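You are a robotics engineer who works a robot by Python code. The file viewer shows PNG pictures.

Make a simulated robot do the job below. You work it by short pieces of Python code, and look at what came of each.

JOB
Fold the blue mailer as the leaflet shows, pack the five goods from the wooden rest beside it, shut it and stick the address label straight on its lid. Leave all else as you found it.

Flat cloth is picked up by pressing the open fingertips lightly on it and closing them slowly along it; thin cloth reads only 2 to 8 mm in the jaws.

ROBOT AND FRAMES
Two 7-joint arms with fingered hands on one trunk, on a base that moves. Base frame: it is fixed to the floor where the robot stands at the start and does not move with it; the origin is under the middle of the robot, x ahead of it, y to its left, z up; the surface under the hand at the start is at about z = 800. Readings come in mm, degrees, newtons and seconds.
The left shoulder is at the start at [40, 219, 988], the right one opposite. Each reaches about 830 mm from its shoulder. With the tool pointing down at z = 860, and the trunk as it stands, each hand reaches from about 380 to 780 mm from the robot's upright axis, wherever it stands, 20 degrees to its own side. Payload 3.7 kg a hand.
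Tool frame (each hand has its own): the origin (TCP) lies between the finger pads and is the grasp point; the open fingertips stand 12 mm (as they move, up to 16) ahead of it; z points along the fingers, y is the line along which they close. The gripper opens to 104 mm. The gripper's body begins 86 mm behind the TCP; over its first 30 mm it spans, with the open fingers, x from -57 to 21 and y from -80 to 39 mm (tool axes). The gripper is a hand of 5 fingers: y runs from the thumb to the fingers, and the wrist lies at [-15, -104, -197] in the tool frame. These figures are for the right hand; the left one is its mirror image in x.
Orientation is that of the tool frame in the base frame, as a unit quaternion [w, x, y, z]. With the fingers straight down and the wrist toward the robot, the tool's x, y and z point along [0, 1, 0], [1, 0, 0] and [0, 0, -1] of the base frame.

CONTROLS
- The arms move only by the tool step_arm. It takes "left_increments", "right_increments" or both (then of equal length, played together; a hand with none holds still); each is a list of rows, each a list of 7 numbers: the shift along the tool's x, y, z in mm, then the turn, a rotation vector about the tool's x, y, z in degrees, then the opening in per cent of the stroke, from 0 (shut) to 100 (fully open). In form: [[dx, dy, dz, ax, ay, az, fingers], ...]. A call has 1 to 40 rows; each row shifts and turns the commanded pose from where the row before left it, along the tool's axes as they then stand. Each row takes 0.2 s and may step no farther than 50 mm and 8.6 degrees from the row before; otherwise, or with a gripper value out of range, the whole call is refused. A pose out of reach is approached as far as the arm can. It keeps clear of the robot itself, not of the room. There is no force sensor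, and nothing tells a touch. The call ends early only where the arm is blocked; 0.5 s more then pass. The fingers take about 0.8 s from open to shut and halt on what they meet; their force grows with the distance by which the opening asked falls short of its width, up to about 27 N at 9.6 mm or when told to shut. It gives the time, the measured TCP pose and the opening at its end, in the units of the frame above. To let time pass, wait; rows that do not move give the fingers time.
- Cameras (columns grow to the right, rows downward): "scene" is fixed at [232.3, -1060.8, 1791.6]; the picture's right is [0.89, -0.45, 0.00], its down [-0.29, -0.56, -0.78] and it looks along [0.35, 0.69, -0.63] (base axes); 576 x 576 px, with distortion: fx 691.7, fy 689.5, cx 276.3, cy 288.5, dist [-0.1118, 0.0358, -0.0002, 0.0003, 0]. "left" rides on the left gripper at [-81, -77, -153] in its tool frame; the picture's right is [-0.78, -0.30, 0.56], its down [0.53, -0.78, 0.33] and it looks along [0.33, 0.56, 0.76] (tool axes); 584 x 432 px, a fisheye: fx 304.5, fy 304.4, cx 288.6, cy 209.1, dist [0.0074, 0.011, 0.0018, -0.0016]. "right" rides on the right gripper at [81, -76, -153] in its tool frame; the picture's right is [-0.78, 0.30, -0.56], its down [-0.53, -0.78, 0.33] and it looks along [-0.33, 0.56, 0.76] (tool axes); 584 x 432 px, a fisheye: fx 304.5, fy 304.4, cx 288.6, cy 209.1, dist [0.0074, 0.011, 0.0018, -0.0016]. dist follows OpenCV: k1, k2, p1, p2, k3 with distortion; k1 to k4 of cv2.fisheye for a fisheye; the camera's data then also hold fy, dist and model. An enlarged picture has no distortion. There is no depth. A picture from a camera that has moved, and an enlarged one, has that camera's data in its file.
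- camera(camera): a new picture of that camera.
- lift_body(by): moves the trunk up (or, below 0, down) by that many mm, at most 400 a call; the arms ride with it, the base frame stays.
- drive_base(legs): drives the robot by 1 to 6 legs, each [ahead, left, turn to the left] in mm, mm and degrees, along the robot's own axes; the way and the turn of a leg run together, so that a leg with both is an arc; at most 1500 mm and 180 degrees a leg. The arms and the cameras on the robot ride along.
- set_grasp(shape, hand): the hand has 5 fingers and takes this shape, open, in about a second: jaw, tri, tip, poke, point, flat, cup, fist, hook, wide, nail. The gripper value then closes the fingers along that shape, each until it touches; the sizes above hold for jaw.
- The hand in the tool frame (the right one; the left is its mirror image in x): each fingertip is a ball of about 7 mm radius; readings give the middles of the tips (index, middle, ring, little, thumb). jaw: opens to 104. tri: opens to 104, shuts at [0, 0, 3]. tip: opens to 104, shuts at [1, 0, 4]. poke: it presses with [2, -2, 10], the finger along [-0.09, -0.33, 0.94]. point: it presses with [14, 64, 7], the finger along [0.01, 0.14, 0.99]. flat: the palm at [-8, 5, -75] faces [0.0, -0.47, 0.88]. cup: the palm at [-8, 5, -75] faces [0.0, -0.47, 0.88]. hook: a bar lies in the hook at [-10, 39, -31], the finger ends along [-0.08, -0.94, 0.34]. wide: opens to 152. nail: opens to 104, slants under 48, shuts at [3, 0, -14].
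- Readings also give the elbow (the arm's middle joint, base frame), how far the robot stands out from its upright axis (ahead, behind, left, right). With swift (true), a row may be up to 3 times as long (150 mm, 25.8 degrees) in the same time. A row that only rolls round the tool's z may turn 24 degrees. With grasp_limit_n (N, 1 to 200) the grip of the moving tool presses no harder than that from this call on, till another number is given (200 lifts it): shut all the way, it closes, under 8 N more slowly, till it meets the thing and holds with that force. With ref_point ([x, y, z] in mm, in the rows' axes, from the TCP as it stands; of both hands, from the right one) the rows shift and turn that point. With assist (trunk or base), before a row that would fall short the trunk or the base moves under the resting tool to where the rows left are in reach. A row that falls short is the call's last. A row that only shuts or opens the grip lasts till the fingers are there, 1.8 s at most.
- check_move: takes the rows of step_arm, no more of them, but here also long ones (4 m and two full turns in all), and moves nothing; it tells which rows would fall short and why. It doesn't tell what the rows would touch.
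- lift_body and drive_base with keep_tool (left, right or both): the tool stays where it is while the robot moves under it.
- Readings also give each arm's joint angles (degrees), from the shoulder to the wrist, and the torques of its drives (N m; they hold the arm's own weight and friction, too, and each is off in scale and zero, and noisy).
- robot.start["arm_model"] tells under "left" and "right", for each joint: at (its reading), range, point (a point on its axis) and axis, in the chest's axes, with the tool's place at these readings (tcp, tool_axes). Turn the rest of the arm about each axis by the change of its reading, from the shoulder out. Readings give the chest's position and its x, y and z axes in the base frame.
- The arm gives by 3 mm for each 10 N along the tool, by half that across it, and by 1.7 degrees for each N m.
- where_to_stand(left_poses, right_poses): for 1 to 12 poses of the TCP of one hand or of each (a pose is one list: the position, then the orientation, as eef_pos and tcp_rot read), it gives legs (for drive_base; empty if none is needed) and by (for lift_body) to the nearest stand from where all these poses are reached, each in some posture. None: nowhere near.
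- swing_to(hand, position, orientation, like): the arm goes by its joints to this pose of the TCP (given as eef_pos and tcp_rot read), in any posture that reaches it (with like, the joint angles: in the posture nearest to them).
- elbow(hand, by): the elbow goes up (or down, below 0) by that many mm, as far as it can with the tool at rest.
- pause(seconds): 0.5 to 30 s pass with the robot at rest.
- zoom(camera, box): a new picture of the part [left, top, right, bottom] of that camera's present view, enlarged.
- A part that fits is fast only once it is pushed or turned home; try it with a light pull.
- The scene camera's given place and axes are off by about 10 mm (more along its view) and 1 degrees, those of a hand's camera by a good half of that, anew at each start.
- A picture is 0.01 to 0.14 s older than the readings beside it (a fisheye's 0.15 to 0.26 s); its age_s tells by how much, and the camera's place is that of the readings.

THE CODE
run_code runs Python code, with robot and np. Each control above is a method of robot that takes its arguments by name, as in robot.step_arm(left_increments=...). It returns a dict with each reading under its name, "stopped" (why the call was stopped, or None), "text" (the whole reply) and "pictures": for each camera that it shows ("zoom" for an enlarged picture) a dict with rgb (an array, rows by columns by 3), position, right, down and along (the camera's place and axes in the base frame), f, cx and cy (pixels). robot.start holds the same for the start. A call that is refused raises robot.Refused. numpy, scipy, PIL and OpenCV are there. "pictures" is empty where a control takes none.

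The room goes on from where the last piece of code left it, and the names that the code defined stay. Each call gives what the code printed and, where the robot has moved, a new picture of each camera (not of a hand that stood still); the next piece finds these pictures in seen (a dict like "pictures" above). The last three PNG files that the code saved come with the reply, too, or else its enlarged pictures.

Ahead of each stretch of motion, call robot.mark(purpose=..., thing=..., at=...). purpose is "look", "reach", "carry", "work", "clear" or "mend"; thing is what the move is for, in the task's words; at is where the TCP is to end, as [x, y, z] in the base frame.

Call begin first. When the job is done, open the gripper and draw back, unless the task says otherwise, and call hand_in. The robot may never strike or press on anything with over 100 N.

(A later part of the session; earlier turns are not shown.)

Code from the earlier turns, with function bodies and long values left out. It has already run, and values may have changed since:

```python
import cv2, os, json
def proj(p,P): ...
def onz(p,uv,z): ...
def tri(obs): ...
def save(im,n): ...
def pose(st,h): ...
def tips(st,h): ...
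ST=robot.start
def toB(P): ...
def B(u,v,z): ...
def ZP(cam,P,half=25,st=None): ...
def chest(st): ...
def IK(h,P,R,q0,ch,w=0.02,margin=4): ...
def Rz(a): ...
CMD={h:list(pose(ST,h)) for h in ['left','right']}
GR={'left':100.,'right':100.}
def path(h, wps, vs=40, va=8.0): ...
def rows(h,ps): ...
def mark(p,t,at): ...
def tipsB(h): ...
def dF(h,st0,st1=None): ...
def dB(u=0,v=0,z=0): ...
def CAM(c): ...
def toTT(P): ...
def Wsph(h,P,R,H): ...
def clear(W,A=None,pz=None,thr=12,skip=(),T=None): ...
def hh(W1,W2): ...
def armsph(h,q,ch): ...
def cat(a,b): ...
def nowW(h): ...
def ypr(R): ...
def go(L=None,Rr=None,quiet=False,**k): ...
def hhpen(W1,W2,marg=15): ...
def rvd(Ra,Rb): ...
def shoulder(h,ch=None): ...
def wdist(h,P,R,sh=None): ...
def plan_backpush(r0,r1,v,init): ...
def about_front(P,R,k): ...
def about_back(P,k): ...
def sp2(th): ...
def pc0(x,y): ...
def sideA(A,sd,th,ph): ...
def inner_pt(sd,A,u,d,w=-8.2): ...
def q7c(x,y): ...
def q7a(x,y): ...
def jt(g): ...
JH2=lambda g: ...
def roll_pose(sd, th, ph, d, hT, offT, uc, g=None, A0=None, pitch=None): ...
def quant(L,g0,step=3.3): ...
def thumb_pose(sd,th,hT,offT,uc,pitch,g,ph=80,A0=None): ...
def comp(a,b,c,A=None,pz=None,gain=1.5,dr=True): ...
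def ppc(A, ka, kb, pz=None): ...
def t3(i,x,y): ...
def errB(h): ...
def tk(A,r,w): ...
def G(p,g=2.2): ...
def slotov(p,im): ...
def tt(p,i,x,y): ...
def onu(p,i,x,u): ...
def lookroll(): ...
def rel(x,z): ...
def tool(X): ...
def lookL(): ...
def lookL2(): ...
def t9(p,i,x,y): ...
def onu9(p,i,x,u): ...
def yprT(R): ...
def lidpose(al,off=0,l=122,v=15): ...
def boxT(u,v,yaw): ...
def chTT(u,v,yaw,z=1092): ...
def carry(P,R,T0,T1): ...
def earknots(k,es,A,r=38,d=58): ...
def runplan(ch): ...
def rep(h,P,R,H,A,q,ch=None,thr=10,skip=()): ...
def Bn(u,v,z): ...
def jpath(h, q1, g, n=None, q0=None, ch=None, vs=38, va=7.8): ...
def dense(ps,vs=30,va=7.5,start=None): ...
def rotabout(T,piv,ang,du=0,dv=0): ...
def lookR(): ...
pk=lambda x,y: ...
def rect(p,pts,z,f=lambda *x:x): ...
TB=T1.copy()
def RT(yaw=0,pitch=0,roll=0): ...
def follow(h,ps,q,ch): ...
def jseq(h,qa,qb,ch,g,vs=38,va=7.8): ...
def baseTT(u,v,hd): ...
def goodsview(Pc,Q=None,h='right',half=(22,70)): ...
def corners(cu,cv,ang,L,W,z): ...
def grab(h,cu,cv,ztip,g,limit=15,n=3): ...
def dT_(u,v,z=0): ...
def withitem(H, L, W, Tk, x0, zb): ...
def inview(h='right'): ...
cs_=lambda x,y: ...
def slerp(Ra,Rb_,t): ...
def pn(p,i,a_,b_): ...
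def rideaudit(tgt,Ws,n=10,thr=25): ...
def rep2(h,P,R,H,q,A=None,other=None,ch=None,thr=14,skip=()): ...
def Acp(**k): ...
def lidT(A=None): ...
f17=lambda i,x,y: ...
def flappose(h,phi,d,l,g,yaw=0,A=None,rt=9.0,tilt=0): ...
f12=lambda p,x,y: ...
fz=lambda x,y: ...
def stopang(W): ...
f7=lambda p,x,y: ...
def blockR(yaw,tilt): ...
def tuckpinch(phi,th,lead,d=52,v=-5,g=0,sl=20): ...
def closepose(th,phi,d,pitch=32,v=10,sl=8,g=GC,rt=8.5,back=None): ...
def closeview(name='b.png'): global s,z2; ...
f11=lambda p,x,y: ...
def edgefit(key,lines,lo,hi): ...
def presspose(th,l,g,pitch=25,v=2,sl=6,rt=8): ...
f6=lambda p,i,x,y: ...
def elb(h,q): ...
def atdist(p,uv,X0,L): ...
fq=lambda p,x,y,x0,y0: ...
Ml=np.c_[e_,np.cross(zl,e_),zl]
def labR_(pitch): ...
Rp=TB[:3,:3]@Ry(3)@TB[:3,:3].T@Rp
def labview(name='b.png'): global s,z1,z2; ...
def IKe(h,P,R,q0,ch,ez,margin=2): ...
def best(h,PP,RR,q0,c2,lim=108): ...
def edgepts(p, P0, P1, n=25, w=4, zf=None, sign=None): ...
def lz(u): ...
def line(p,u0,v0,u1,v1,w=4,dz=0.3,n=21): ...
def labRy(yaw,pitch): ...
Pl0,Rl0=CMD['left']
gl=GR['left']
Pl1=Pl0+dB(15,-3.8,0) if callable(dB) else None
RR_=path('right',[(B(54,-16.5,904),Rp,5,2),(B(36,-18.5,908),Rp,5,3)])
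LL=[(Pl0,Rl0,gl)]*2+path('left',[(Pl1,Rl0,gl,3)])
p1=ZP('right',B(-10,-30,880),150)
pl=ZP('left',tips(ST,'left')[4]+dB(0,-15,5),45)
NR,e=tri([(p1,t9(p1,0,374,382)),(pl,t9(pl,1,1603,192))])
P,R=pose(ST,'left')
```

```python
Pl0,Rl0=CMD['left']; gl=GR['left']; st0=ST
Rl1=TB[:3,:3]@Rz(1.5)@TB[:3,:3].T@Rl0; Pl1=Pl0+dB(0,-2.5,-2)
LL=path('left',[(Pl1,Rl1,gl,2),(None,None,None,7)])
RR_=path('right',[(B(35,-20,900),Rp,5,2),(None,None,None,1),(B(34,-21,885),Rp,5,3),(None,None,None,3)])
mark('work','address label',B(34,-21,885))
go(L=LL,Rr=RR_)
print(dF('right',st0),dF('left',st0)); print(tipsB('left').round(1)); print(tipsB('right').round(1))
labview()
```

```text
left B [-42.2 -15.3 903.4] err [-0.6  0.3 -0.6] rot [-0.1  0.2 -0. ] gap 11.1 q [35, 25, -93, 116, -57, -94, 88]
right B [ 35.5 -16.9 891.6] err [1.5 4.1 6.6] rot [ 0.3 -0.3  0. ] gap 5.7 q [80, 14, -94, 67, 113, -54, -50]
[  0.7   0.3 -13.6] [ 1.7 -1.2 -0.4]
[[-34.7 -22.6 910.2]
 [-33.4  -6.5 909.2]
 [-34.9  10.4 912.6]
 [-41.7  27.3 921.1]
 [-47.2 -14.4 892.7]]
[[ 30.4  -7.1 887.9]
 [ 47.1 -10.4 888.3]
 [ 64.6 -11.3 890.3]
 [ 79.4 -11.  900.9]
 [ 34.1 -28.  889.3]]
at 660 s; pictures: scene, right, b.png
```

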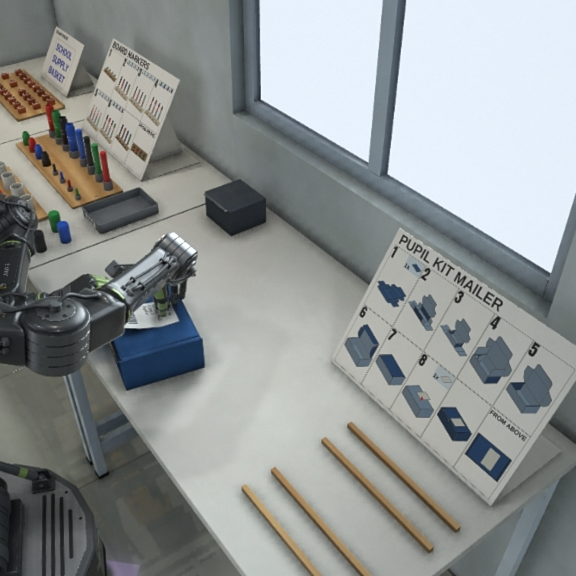

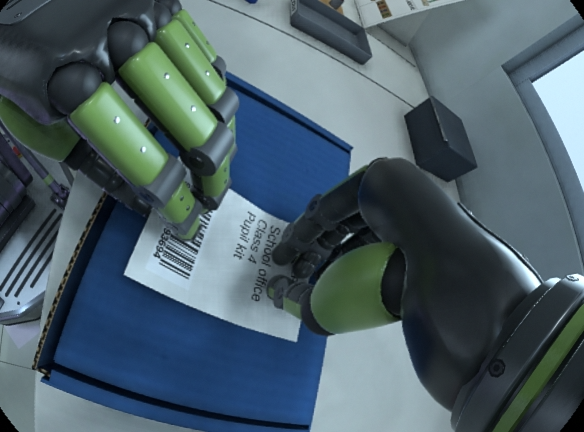

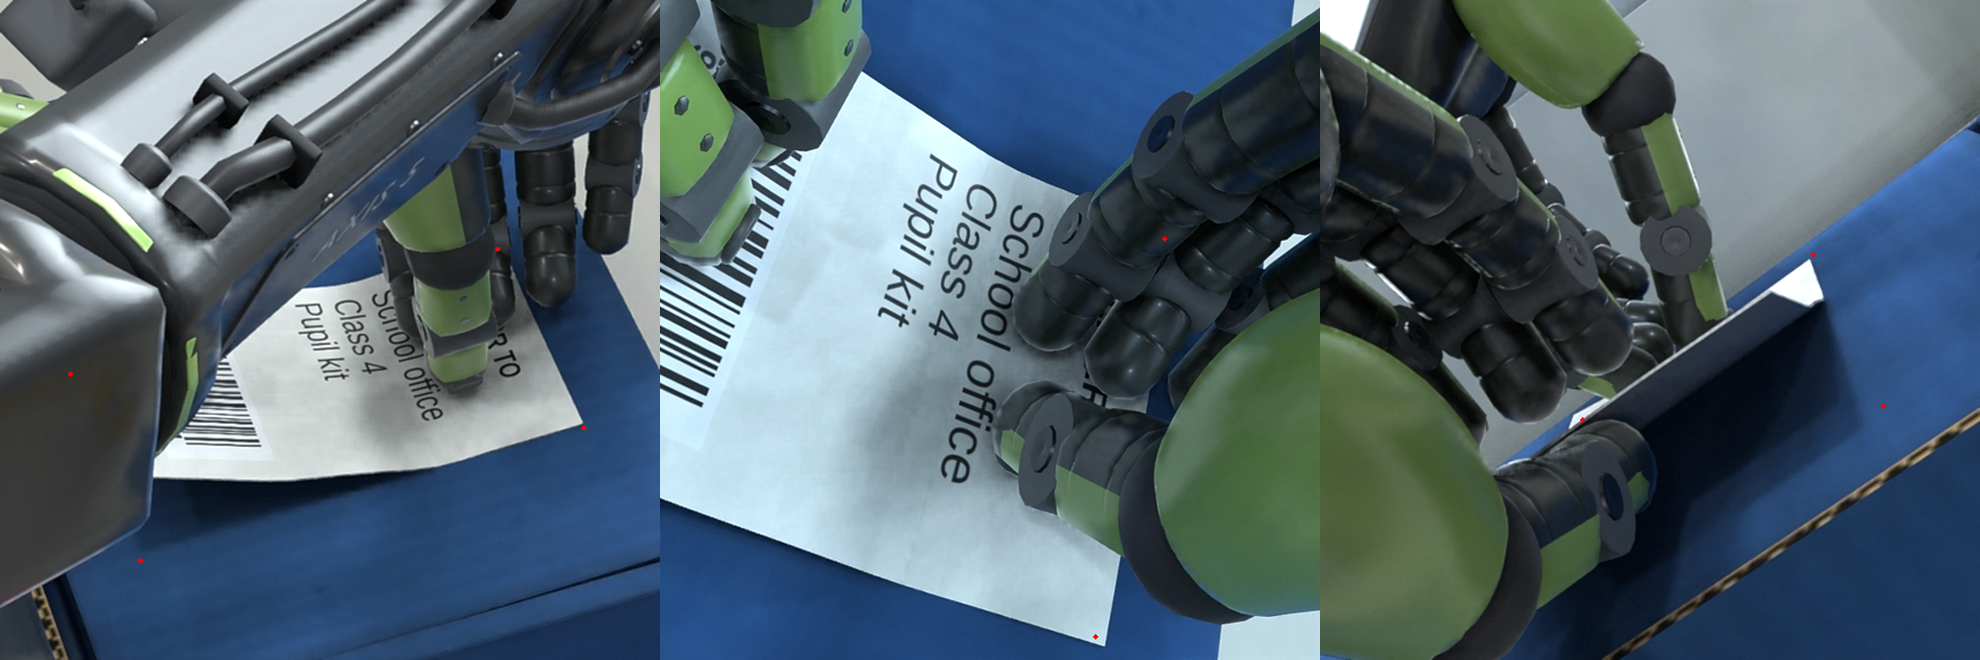

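```python
def labstate():
    global p1,pl
    p1=ZP('right',B(-10,-30,880),150); pl=ZP('left',tips(ST,'left')[4]+dB(0,-15,5),45)
    save(np.hstack([cv2.resize(G(p1,1.2),(900,900),interpolation=cv2.INTER_CUBIC),cv2.resize(G(pl,1.7),(900,900),interpolation=cv2.INTER_CUBIC)]),'a.png')
    print('label far',line(p1,59,-56,59,-46),'| label right',line(p1,24,-58,55,-58),'| lid right',line(p1,-60,-113,70,-113,w=4),'| hinge',line(p1,81,-105,81,-70,w=5))
labstate()
Pl0,Rl0=CMD['left']; st0=ST
Pl1=Pl0+Rl0[:,1]*0.52*18
LL=path('left',[(Pl1,Rl0,30,3),(None,None,None,2),(Pl1+dB(-4.5,0,0),Rl0,30,3)])
mark('clear','address label',LL[-1][0])
go(L=LL)
print(dF('right',st0),dF('left',st0)); print(tipsB('left').round(1)); print(ST['left_fingertips'])
labstate()
```

```text
label far yaw 0.00  mid 59.0  rms 0.10 | label right yaw -1.09  mid -58.5  rms 0.04 | lid right yaw 0.00  mid -112.1  rms 0.00 | hinge yaw 0.20  mid 82.3  rms 0.09
left B [-41.3 -18.6 913.1] err [-0.6 -1.6  1.5] rot [-0.1  0.2 -0. ] gap 32.5 q [36, 25, -93, 117, -56, -94, 86]
[ 0.6  0.6 -1.3] [-0.5  0.6  0.1]
[[-25.8 -28.1 929.1]
 [-22.5 -11.6 929.8]
 [-24.4   5.5 933.2]
 [-30.8  20.5 944.3]
 [-52.7 -14.7 892.5]]
[[-6.1, 23.1, 3.8], [10.7, 23.4, 4.6], [27.5, 22.7, -0.4], [42.0, 25.9, -13.4], [0.9, -23.7, 2.7]]
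label far yaw 0.00  mid 58.2  rms 0.10 | label right yaw -0.92  mid -58.2  rms 0.05 | lid right yaw -0.15  mid -111.5  rms 0.03 | hinge yaw 0.00  mid 81.4  rms 0.10
at 662 s; pictures: scene, right, left, a.png
```

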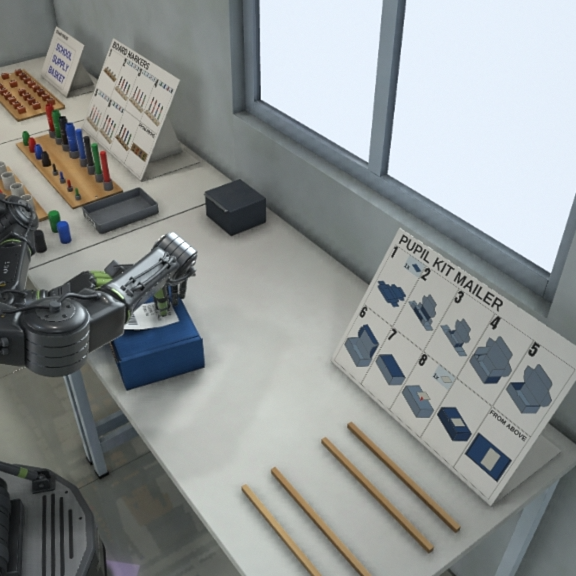

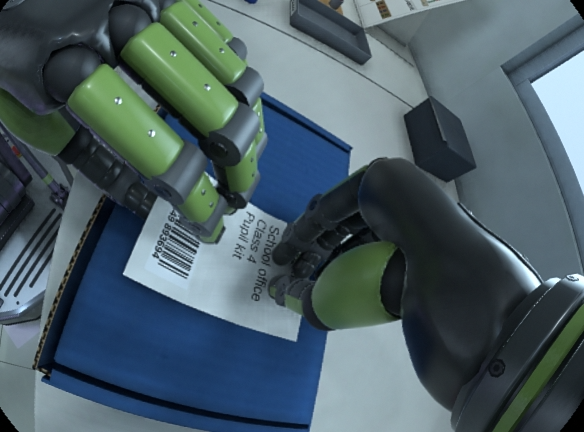

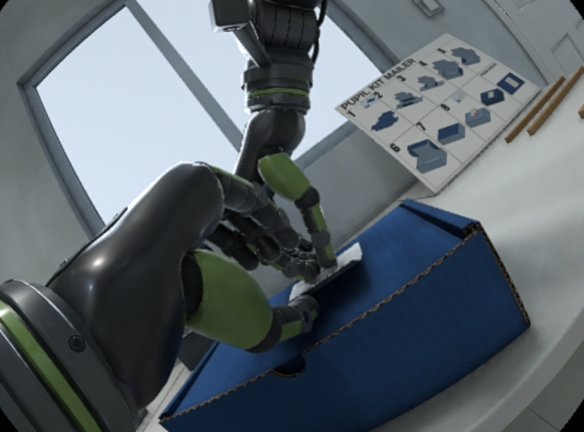

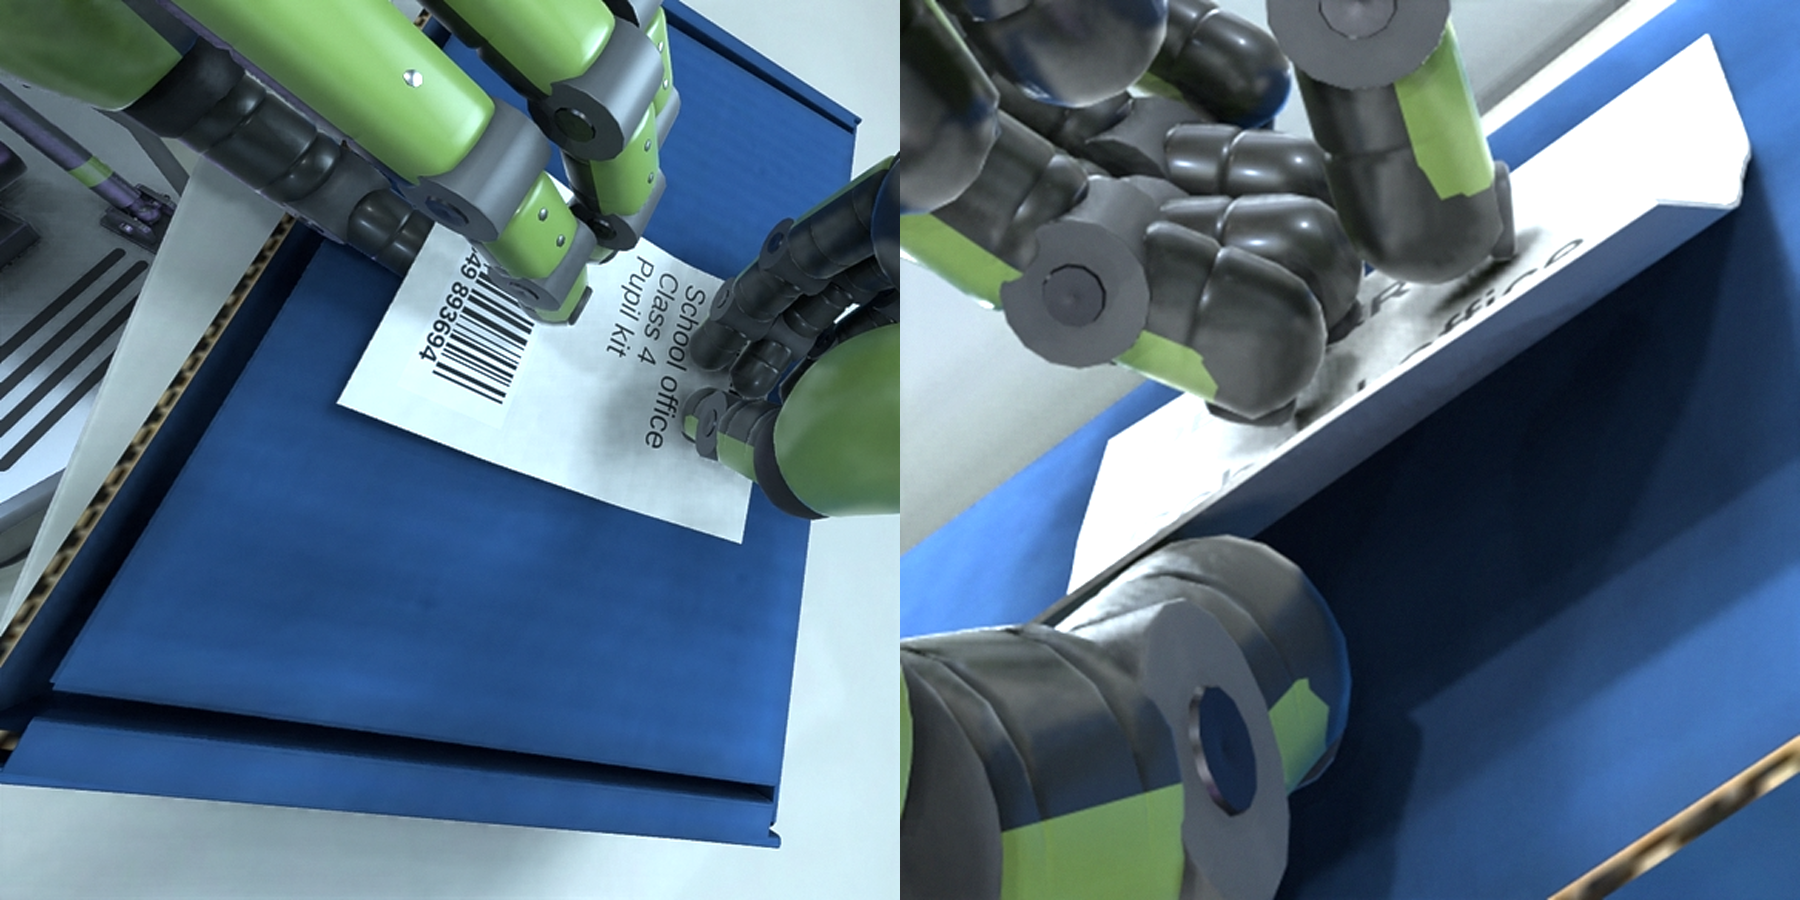

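```python
Pl0,Rl0=CMD['left']; b0=toB(Pl0); print(b0.round(1),ypr(Rl0@Ml))
wl=[(B(b0[0]-14,b0[1]+1,914),labRy(-7,54),30,2),(B(-72,-4,921),labRy(-12,53),32,1),(B(-80,32,942),labRy(-24,50),45,2),(B(-68,100,976),labRy(-36,43),75,3),(B(-40,185,995),labRy(-42,36),100,3)]
LL=path('left',wl)
ch=chest(ST); qL=np.array(ST['left_joint angles']); W2=cat(nowW('right'),armsph('right',np.array(ST['right_joint angles']),ch))
for Pl,Rl,gl in LL:
    qL,e1=IK('left',Pl,Rl,qL,ch); W1=cat(Wsph('left',Pl,Rl,JH2(gl)),armsph('left',qL,ch))
    print(round(e1),qL.round(0),toTT(elb('left',qL)).round(0),hh(W1,W2),clear(W1,thr=20))
print(robot.check_move(left_increments=rows('left',LL))['text'])
```

```text
[-40.7 -17.  911.6] [-5, 54, 0]
0 [ 35.  26. -93. 118. -57. -94.  87.] [-202.  379.  964.] (45.1, 'ringT', 'index1') [('front', 'thumb1', 12.2), ('lid', 'thumbT', 6.4), ('tuck', 'thumb2', 14.1)]
0 [ 35.  27. -94. 119. -58. -94.  86.] [-202.  383.  964.] (51.7, 'ringT', 'index1') [('front', 'thumb1', 11.1), ('lid', 'thumbT', 7.9), ('tuck', 'thumbT', 13.8)]
0 [ 35.  32. -97. 126. -58. -91.  87.] [-198.  410.  975.] (66.4, 'ringT', 'index1') [('front', 'thumbT', 13.8), ('lid', 'thumbT', 14.8), ('tuck', 'thumbT', 14.8)]
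0 [ 38.  41. -98. 132. -56. -84.  89.] [-188.  448. 1003.] (68.3, 'ringT', 'index1') [('front', 'thumbT', 17.9)]
0 [ 41.  50. -99. 137. -54. -76.  92.] [-185.  487. 1036.] (71.1, 'middleT', 'palm') []
3 [  46.   59. -100.  140.  -52.  -67.   96.] [-185.  521. 1075.] (70.2, 'middleT', 'palm') []
12 [  54.   68. -105.  140.  -52.  -55.  104.] [-194.  553. 1119.] (75.6, 'middleT', 'palm') []
13 [  63.   77. -108.  140.  -52.  -41.  111.] [-216.  582. 1157.] (85.0, 'indexT', 'palm') []
7 [  69.   85. -108.  140.  -49.  -30.  112.] [-245.  604. 1181.] (97.9, 'indexT', 'palm') []
0 [  71.   91. -105.  139.  -43.  -20.  110.] [-273.  619. 1195.] (115.4, 'indexT', 'palm') []
0 [  75.   96. -103.  135.  -45.   -8.  115.] [-295.  628. 1202.] (135.8, 'indexT', 'palm') []
every row is in reach
left fingertips at the last pose, as now bent (base frame): [[440.0, 160.0, 1005.0], [453.0, 171.0, 1005.0], [464.0, 183.0, 1009.0], [472.0, 198.0, 1022.0], [421.0, 194.0, 978.0]]
at 662 s; pictures: scene
```

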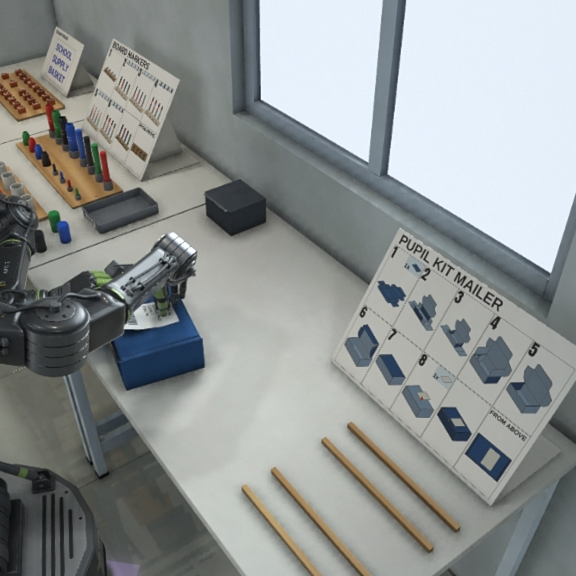

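```python
wl=[(B(b0[0]-14,b0[1]+1,914),labRy(-7,54),30,2),(B(-71,-4,921),labRy(-12,53),32,1),(B(-74,32,940),labRy(-24,50),45,2),(B(-52,100,964),labRy(-36,43),70,3),(B(-15,190,980),labRy(-44,36),100,3)]
LL=path('left',wl)
qL=np.array(ST['left_joint angles']); ok=True
for Pl,Rl,gl in LL:
    qL,e1=IK('left',Pl,Rl,qL,ch); W1=cat(Wsph('left',Pl,Rl,JH2(gl)),armsph('left',qL,ch)); d=hh(W1,W2); c_=clear(W1,thr=5)
    if d[0]<30 or c_ or e1>8: ok=False; print(e1,qL.round(0),d,c_)
if ok:
    mark('clear','address label',LL[-1][0]); go(L=LL,grasp_limit_n=200); print(ST['left_elbow'])
    p1=ZP('right',B(-10,-30,880),150); pl=ZP('left',B(0,-20,880),70)
    save(np.hstack([cv2.resize(G(p1,1.2),(900,900),interpolation=cv2.INTER_CUBIC),cv2.resize(G(pl,1.4),(900,900),interpolation=cv2.INTER_CUBIC)]),'a.png')
```

```text
left B [-15.8 188.  980.5] err [-0.8 -2.   0.5] rot [ 0.  -0.1  0.3] gap 98.3 q [58, 91, -87, 128, -78, -6, 148]
[167.2, 553.2, 1195.6]
at 666 s; pictures: scene, right, left, a.png
```

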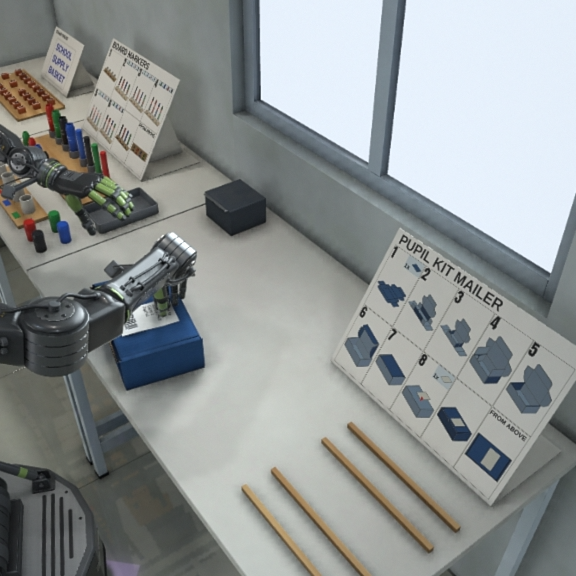

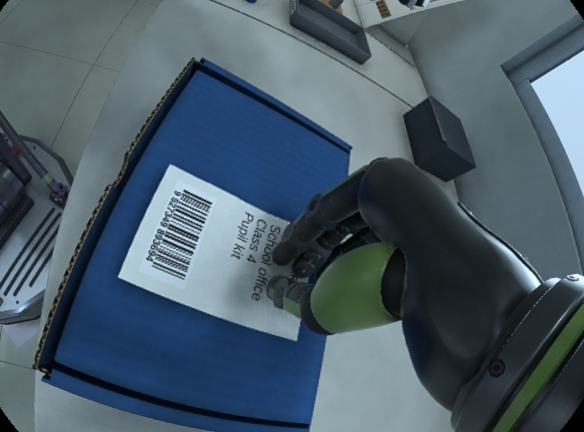

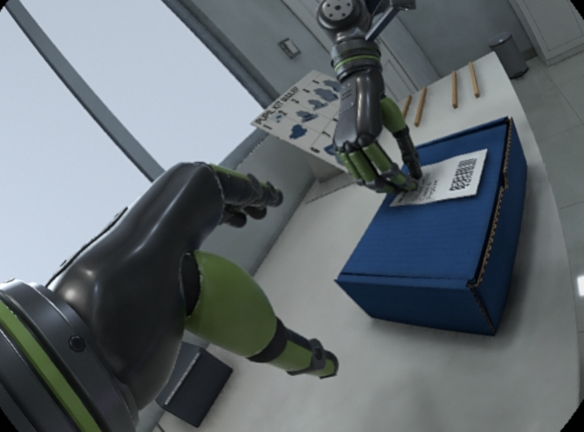

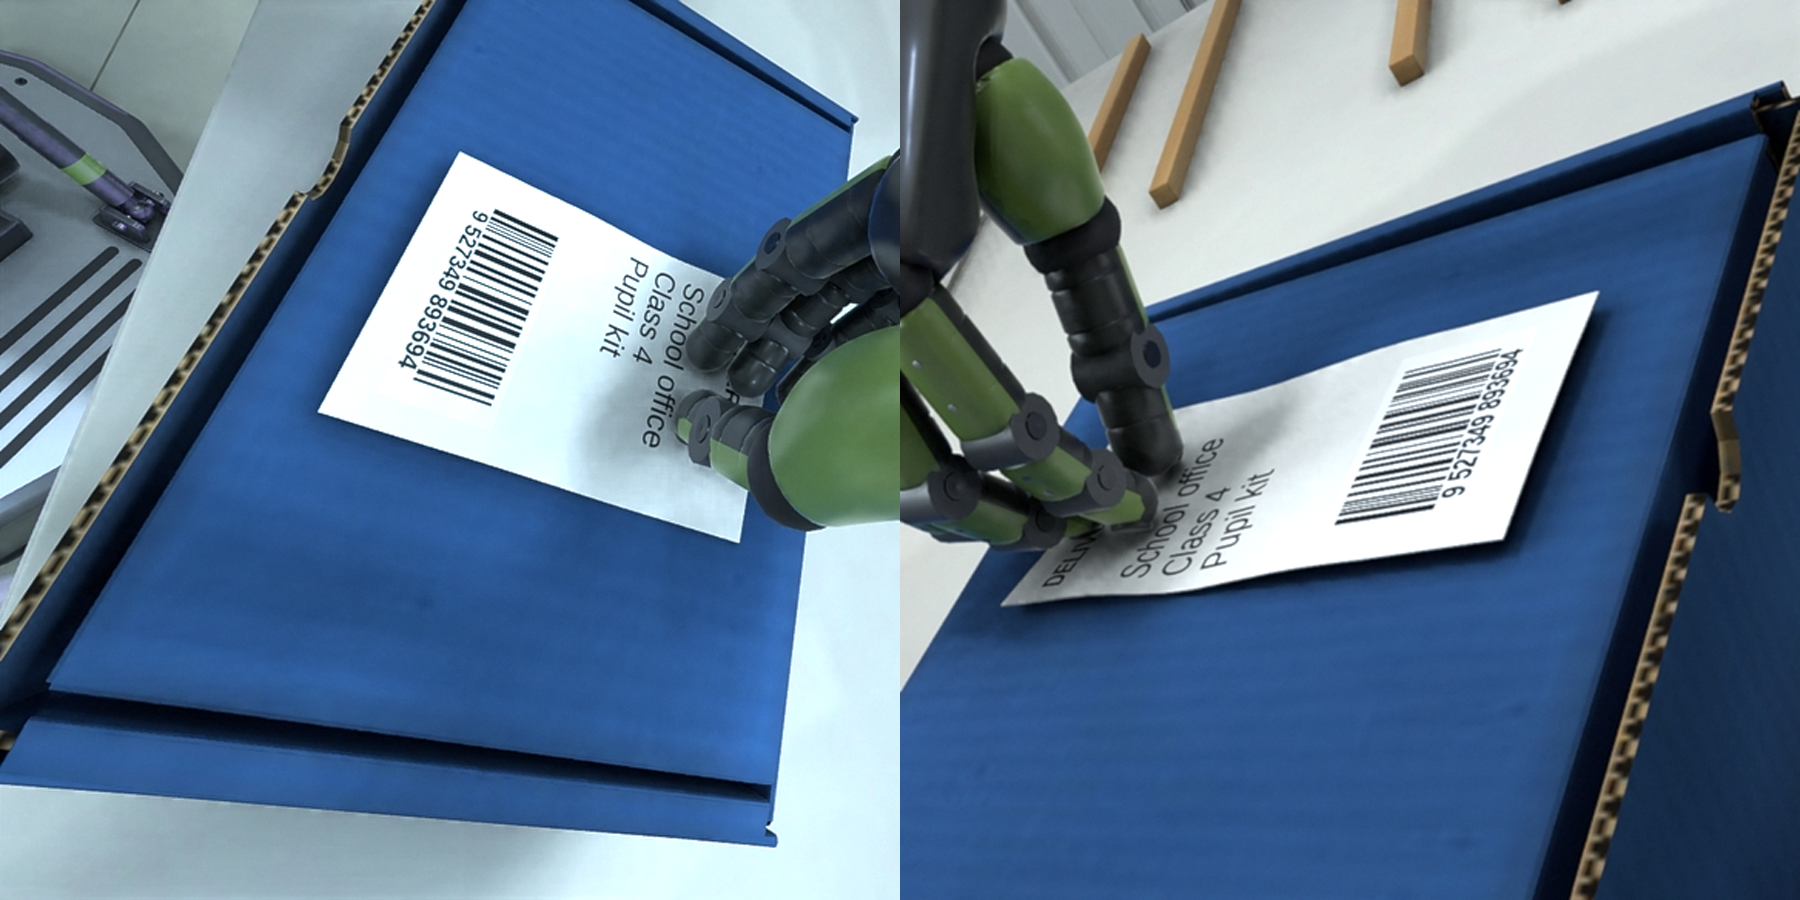

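```python
def prof(p,v,us=np.arange(-52,58,6),ch_=0,sg=1):
    img=cv2.GaussianBlur(p['rgb'].astype(np.float32),(0,0),0.7)[:,:,ch_]; out=[]
    for u in us:
        vv=v(u) if callable(v) else v
        zs=np.arange(-6,18,0.1); uv=np.array([proj(p,B(u,vv,lz(u)+z)) for z in zs]).reshape(-1,2).astype(np.float32)
        x=cv2.remap(img,uv[:,0][None],uv[:,1][None],cv2.INTER_LINEAR)[0]; g_=x[4:]-x[:-4]; out.append((int(u),round(float(zs[g_.argmax()+2]),1)))
    return out
pl=ZP('left',B(0,5,880),55); ps_=ZP('scene',B(0,-35,880),30)
print('left',prof(pl,lambda u:18.6-0.016*(u-58)*1))
print('scene',prof(ps_,lambda u:-57.5-0.016*(u-58)))
save(np.hstack([cv2.resize(G(pl,1.3),(900,900),interpolation=cv2.INTER_CUBIC),cv2.resize(G(ps_,1.3),(900,900),interpolation=cv2.INTER_CUBIC)]),'a.png')
```

```text
left [(-52, 6.3), (-46, 16.7), (-40, 16.5), (-34, 16.5), (-28, 5.8), (-22, 5.8), (-16, 5.5), (-10, 5.0), (-4, 4.3), (2, 3.7), (8, 3.3), (14, 3.5), (20, 4.1), (26, 5.0), (32, 5.4), (38, 5.3), (44, 5.3), (50, 5.2), (56, 17.6)]
scene [(-52, 4.8), (-46, 4.8), (-40, 17.4), (-34, 17.4), (-28, 17.4), (-22, 4.6), (-16, 4.4), (-10, 3.9), (-4, 3.5), (2, 2.8), (8, 2.3), (14, 1.7), (20, 1.5), (26, 1.6), (32, 1.8), (38, 1.7), (44, 1.8), (50, 1.8), (56, 12.6)]
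at 666 s; pictures: a.png
```

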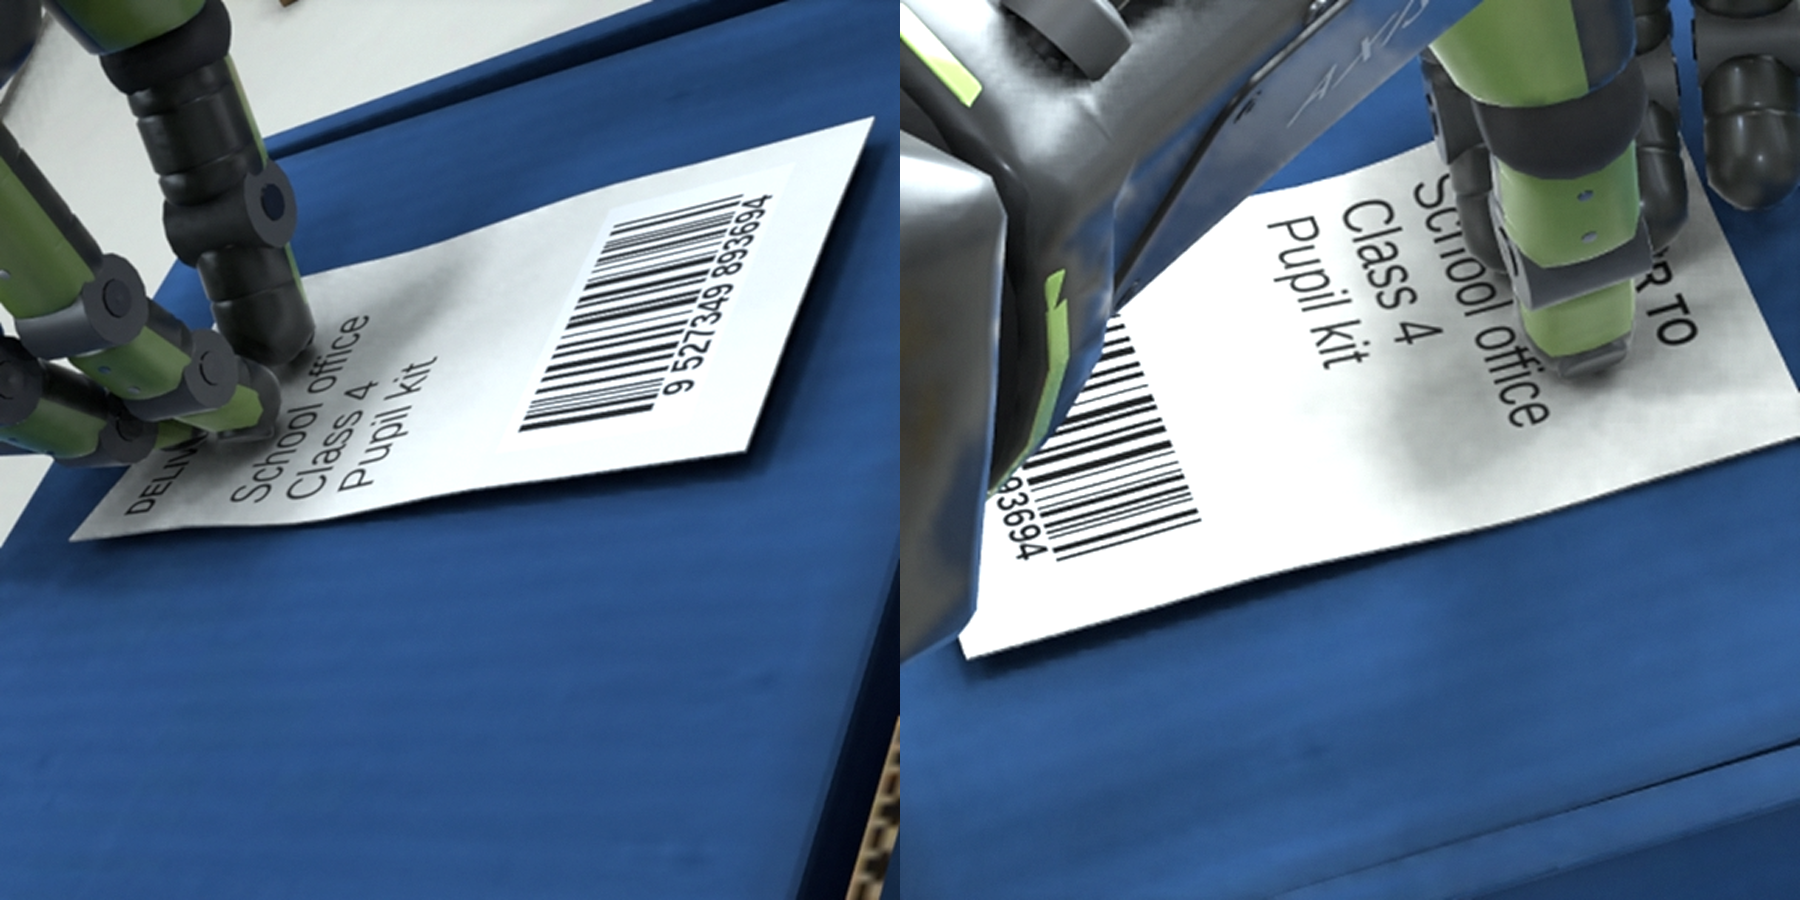

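```python
st0=ST
def dab(u,v,z,prev,zh=902,dwell=3):
    return [(B(prev[0],prev[1],zh-3),Rp,5,1),(B((prev[0]+u)/2,(prev[1]+v)/2,zh+2),Rp,5,1),(B(u,v,zh-2),Rp,5,1),(B(u,v,z+6),Rp,5,1),(B(u,v,z),Rp,5,1),(None,None,None,dwell)]
mark('work','address label',B(-3,-21,884))
go(Rr=path('right',dab(-3,-21,884,(34,-21))))
print(dF('right',st0)); print(tipsB('right').round(1))
def labprof():
    global pl,ps_
    pl=ZP('left',B(0,5,880),55); ps_=ZP('scene',B(0,-35,880),30)
    print('left',prof(pl,lambda u:18.6-0.016*(u-58)*1))
    print('scene',prof(ps_,lambda u:-57.5-0.016*(u-58)))
    save(np.hstack([cv2.resize(G(pl,1.3),(900,900),interpolation=cv2.INTER_CUBIC),cv2.resize(G(ps_,1.3),(900,900),interpolation=cv2.INTER_CUBIC)]),'a.png')
labprof()
```

```text
right B [ -2.1 -15.1 890.4] err [0.9 5.9 6.4] rot [ 0.3 -0.4  0.1] gap 6.1 q [80, 19, -97, 79, 109, -49, -42]
[-3.8 -5.4  2.4]
[[ -7.3  -5.4 886.7]
 [  9.   -7.3 886.4]
 [ 26.9  -9.4 889.2]
 [ 41.7  -9.1 899.8]
 [ -3.8 -26.2 888.5]]
left [(-52, -1.1), (-46, 9.6), (-40, 9.6), (-34, -1.2), (-28, -1.2), (-22, -1.2), (-16, -1.2), (-10, -1.3), (-4, -1.3), (2, -1.4), (8, -1.3), (14, -1.4), (20, -1.3), (26, 16.3), (32, 13.0), (38, 5.3), (44, -1.4), (50, -1.5), (56, -1.5)]
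scene [(-52, 0.8), (-46, 0.8), (-40, 15.1), (-34, 15.2), (-28, 15.2), (-22, 0.9), (-16, 0.9), (-10, 0.9), (-4, 0.9), (2, 1.0), (8, 1.0), (14, 1.1), (20, 1.1), (26, 1.2), (32, 1.2), (38, 1.2), (44, 1.3), (50, 1.3), (56, 13.1)]
at 668 s; pictures: scene, right, a.png
```

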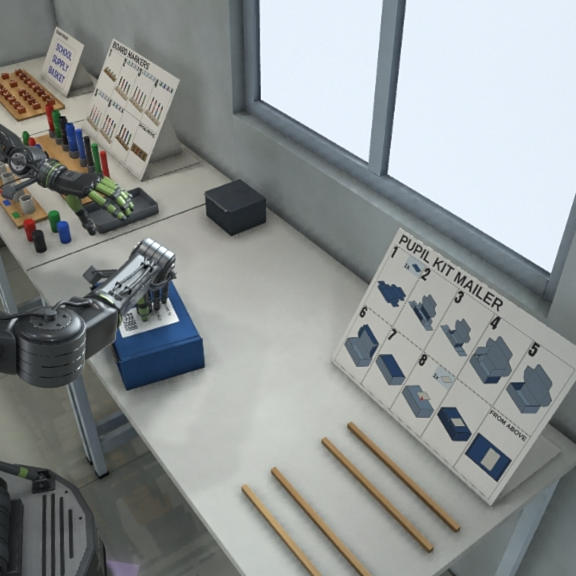

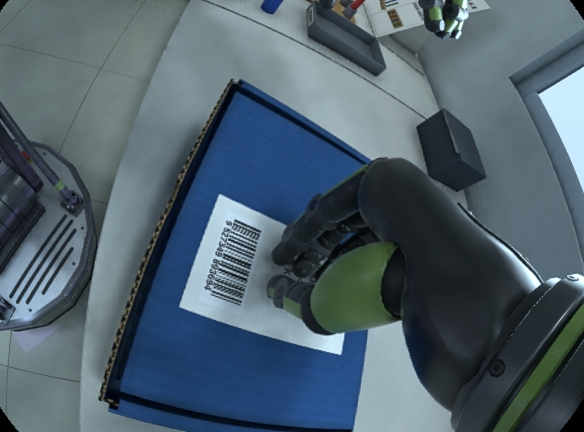

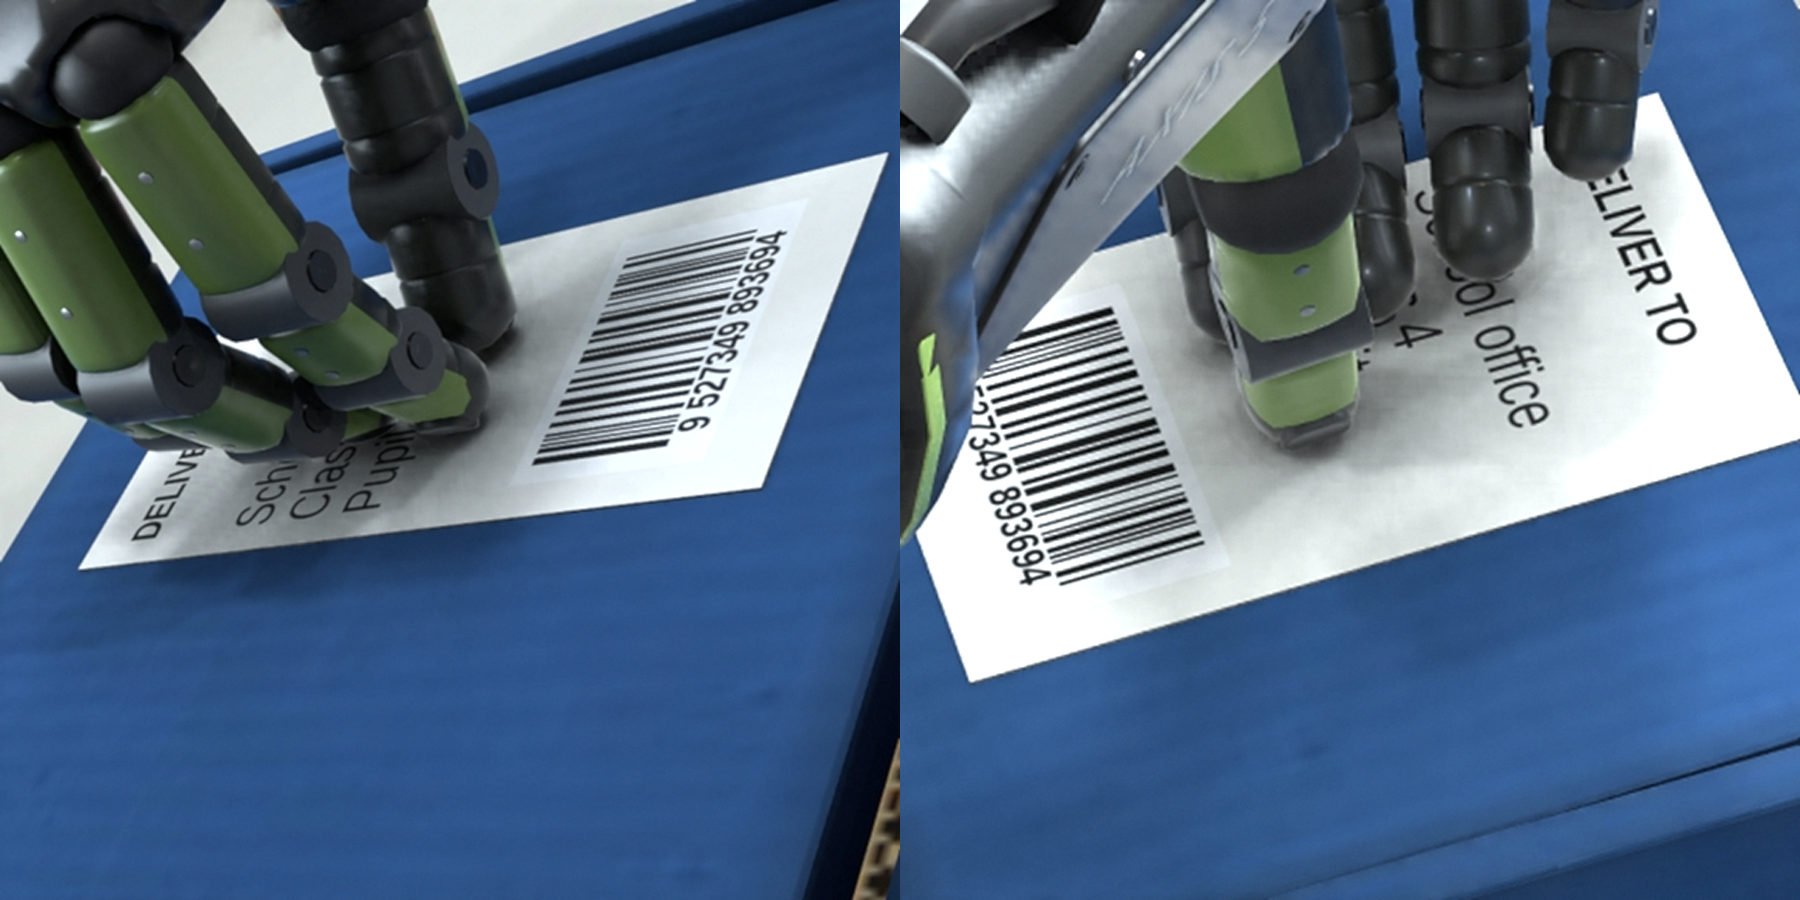

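```python
st0=ST
mark('work','address label',B(-41,-22,883))
go(Rr=path('right',dab(-41,-22,883,(-3,-20))))
print(dF('right',st0)); print(tipsB('right').round(1))
a=CAM('right'); b=CAM('left')
pf=ZP('left',B(-80,60,850),110); pg=ZP('right',B(-75,-30,870),170)
save(np.hstack([cv2.resize(G(pf,1.5),(900,900),interpolation=cv2.INTER_CUBIC),cv2.resize(G(pg,1.3),(900,900),interpolation=cv2.INTER_CUBIC)]),'a.png')
```

```text
right B [-41.2 -18.1 888.9] err [-0.2  3.9  5.9] rot [ 0.  -0.2  0.1] gap 6.1 q [81, 23, -100, 90, 105, -46, -35]
[ 4.5  4.3 -1.5]
[[-46.4  -8.4 885.1]
 [-29.4 -11.2 884.9]
 [-12.2 -12.4 887.6]
 [  2.6 -12.1 898.2]
 [-43.1 -29.  885.9]]
at 670 s; pictures: scene, right, a.png
```

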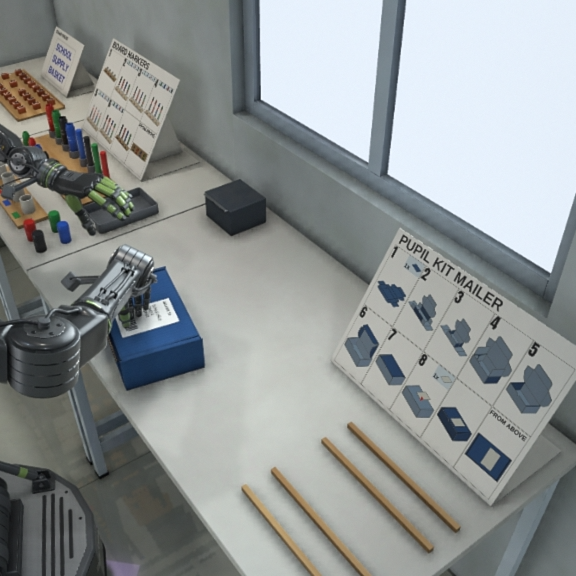

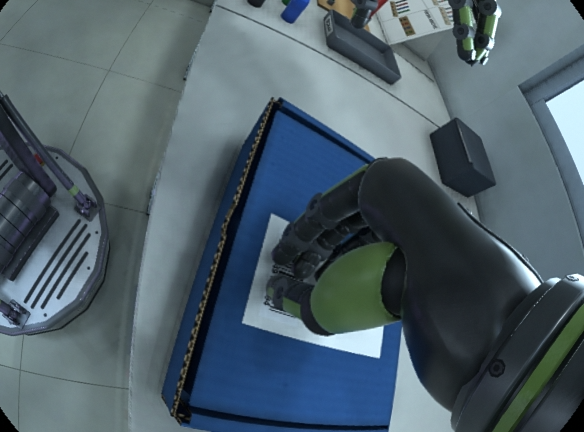

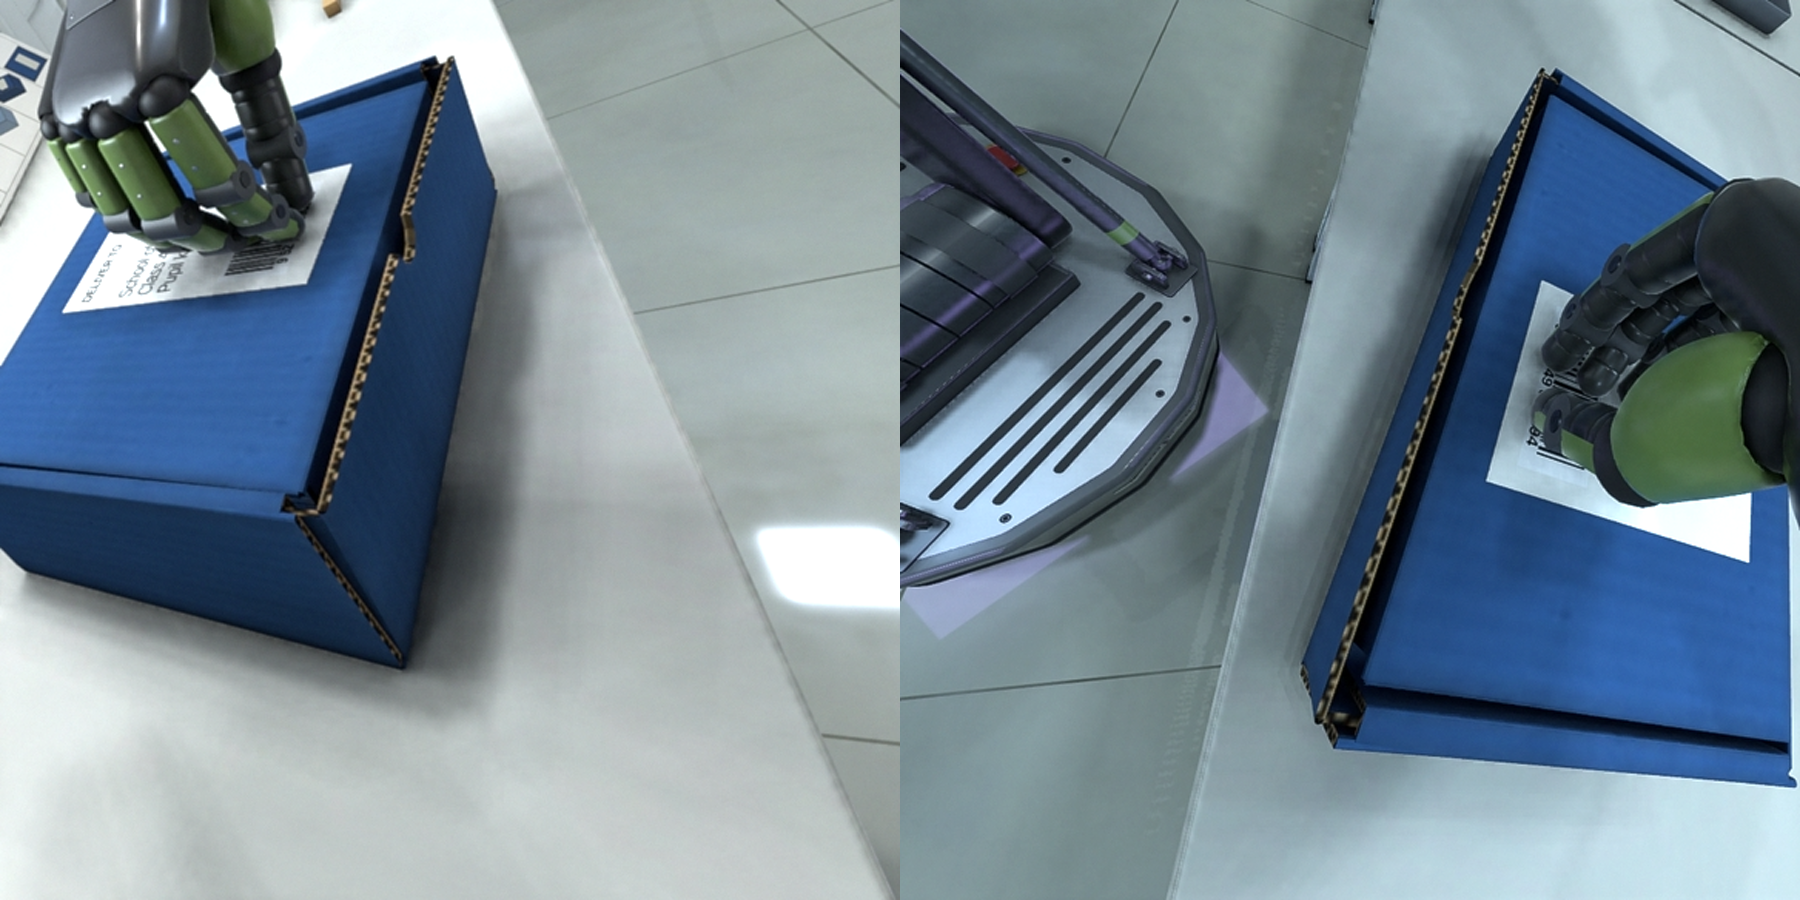

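```python
for nm,(x,y),z in [('front top R outer',(1317,720),879.5),('side R front top',(1337,748),880.5),('lid FR',(1364,684),876),('front top L outer',(1541,69),879.5),('side L top',(1558,68),880.5),('bottom R',(1301,668),800.5),('label NR',(1487,481),876.8),('label FR',(1749,562),880.4),('label NL',(1540,280),876.8),('lid HR',(1786,743),881)]:
    print(nm,toB(onz(pg,t9(pg,1,x,y),z)).round(1))
for nm,(x,y),z in [('front top L outer',(327,510),879.5),('side L front top',(282,511),880.5),('bottom L',(405,668),800.5),('front top R',(454,58),879.5),('side R top',(434,57),880.5)]:
    print('L',nm,toB(onz(pf,t9(pf,0,x,y),z)).round(1))
```

```text
front top R outer [ -83.1 -118.3  879.5]
side R front top [ -76.5 -122.8  880.5]
lid FR [ -73.7 -111.1  876. ]
front top L outer [-83.5 121.4 879.5]
side L top [-76.1 127.4 880.5]
bottom R [ -75.6 -122.9  800.5]
label NR [-55.5 -56.  876.8]
label FR [ 59.8 -57.3 880.4]
label NL [-55.6  20.  876.8]
lid HR [  80.  -111.4  881. ]
L front top L outer [-85.1 124.3 879.5]
L side L front top [-74.7 126.9 880.5]
L bottom L [-77.2 126.9 800.5]
L front top R [ -85.6 -113.3  879.5]
L side R top [ -78.4 -118.8  880.5]
at 670 s; pictures: none, as the robot has not moved
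```

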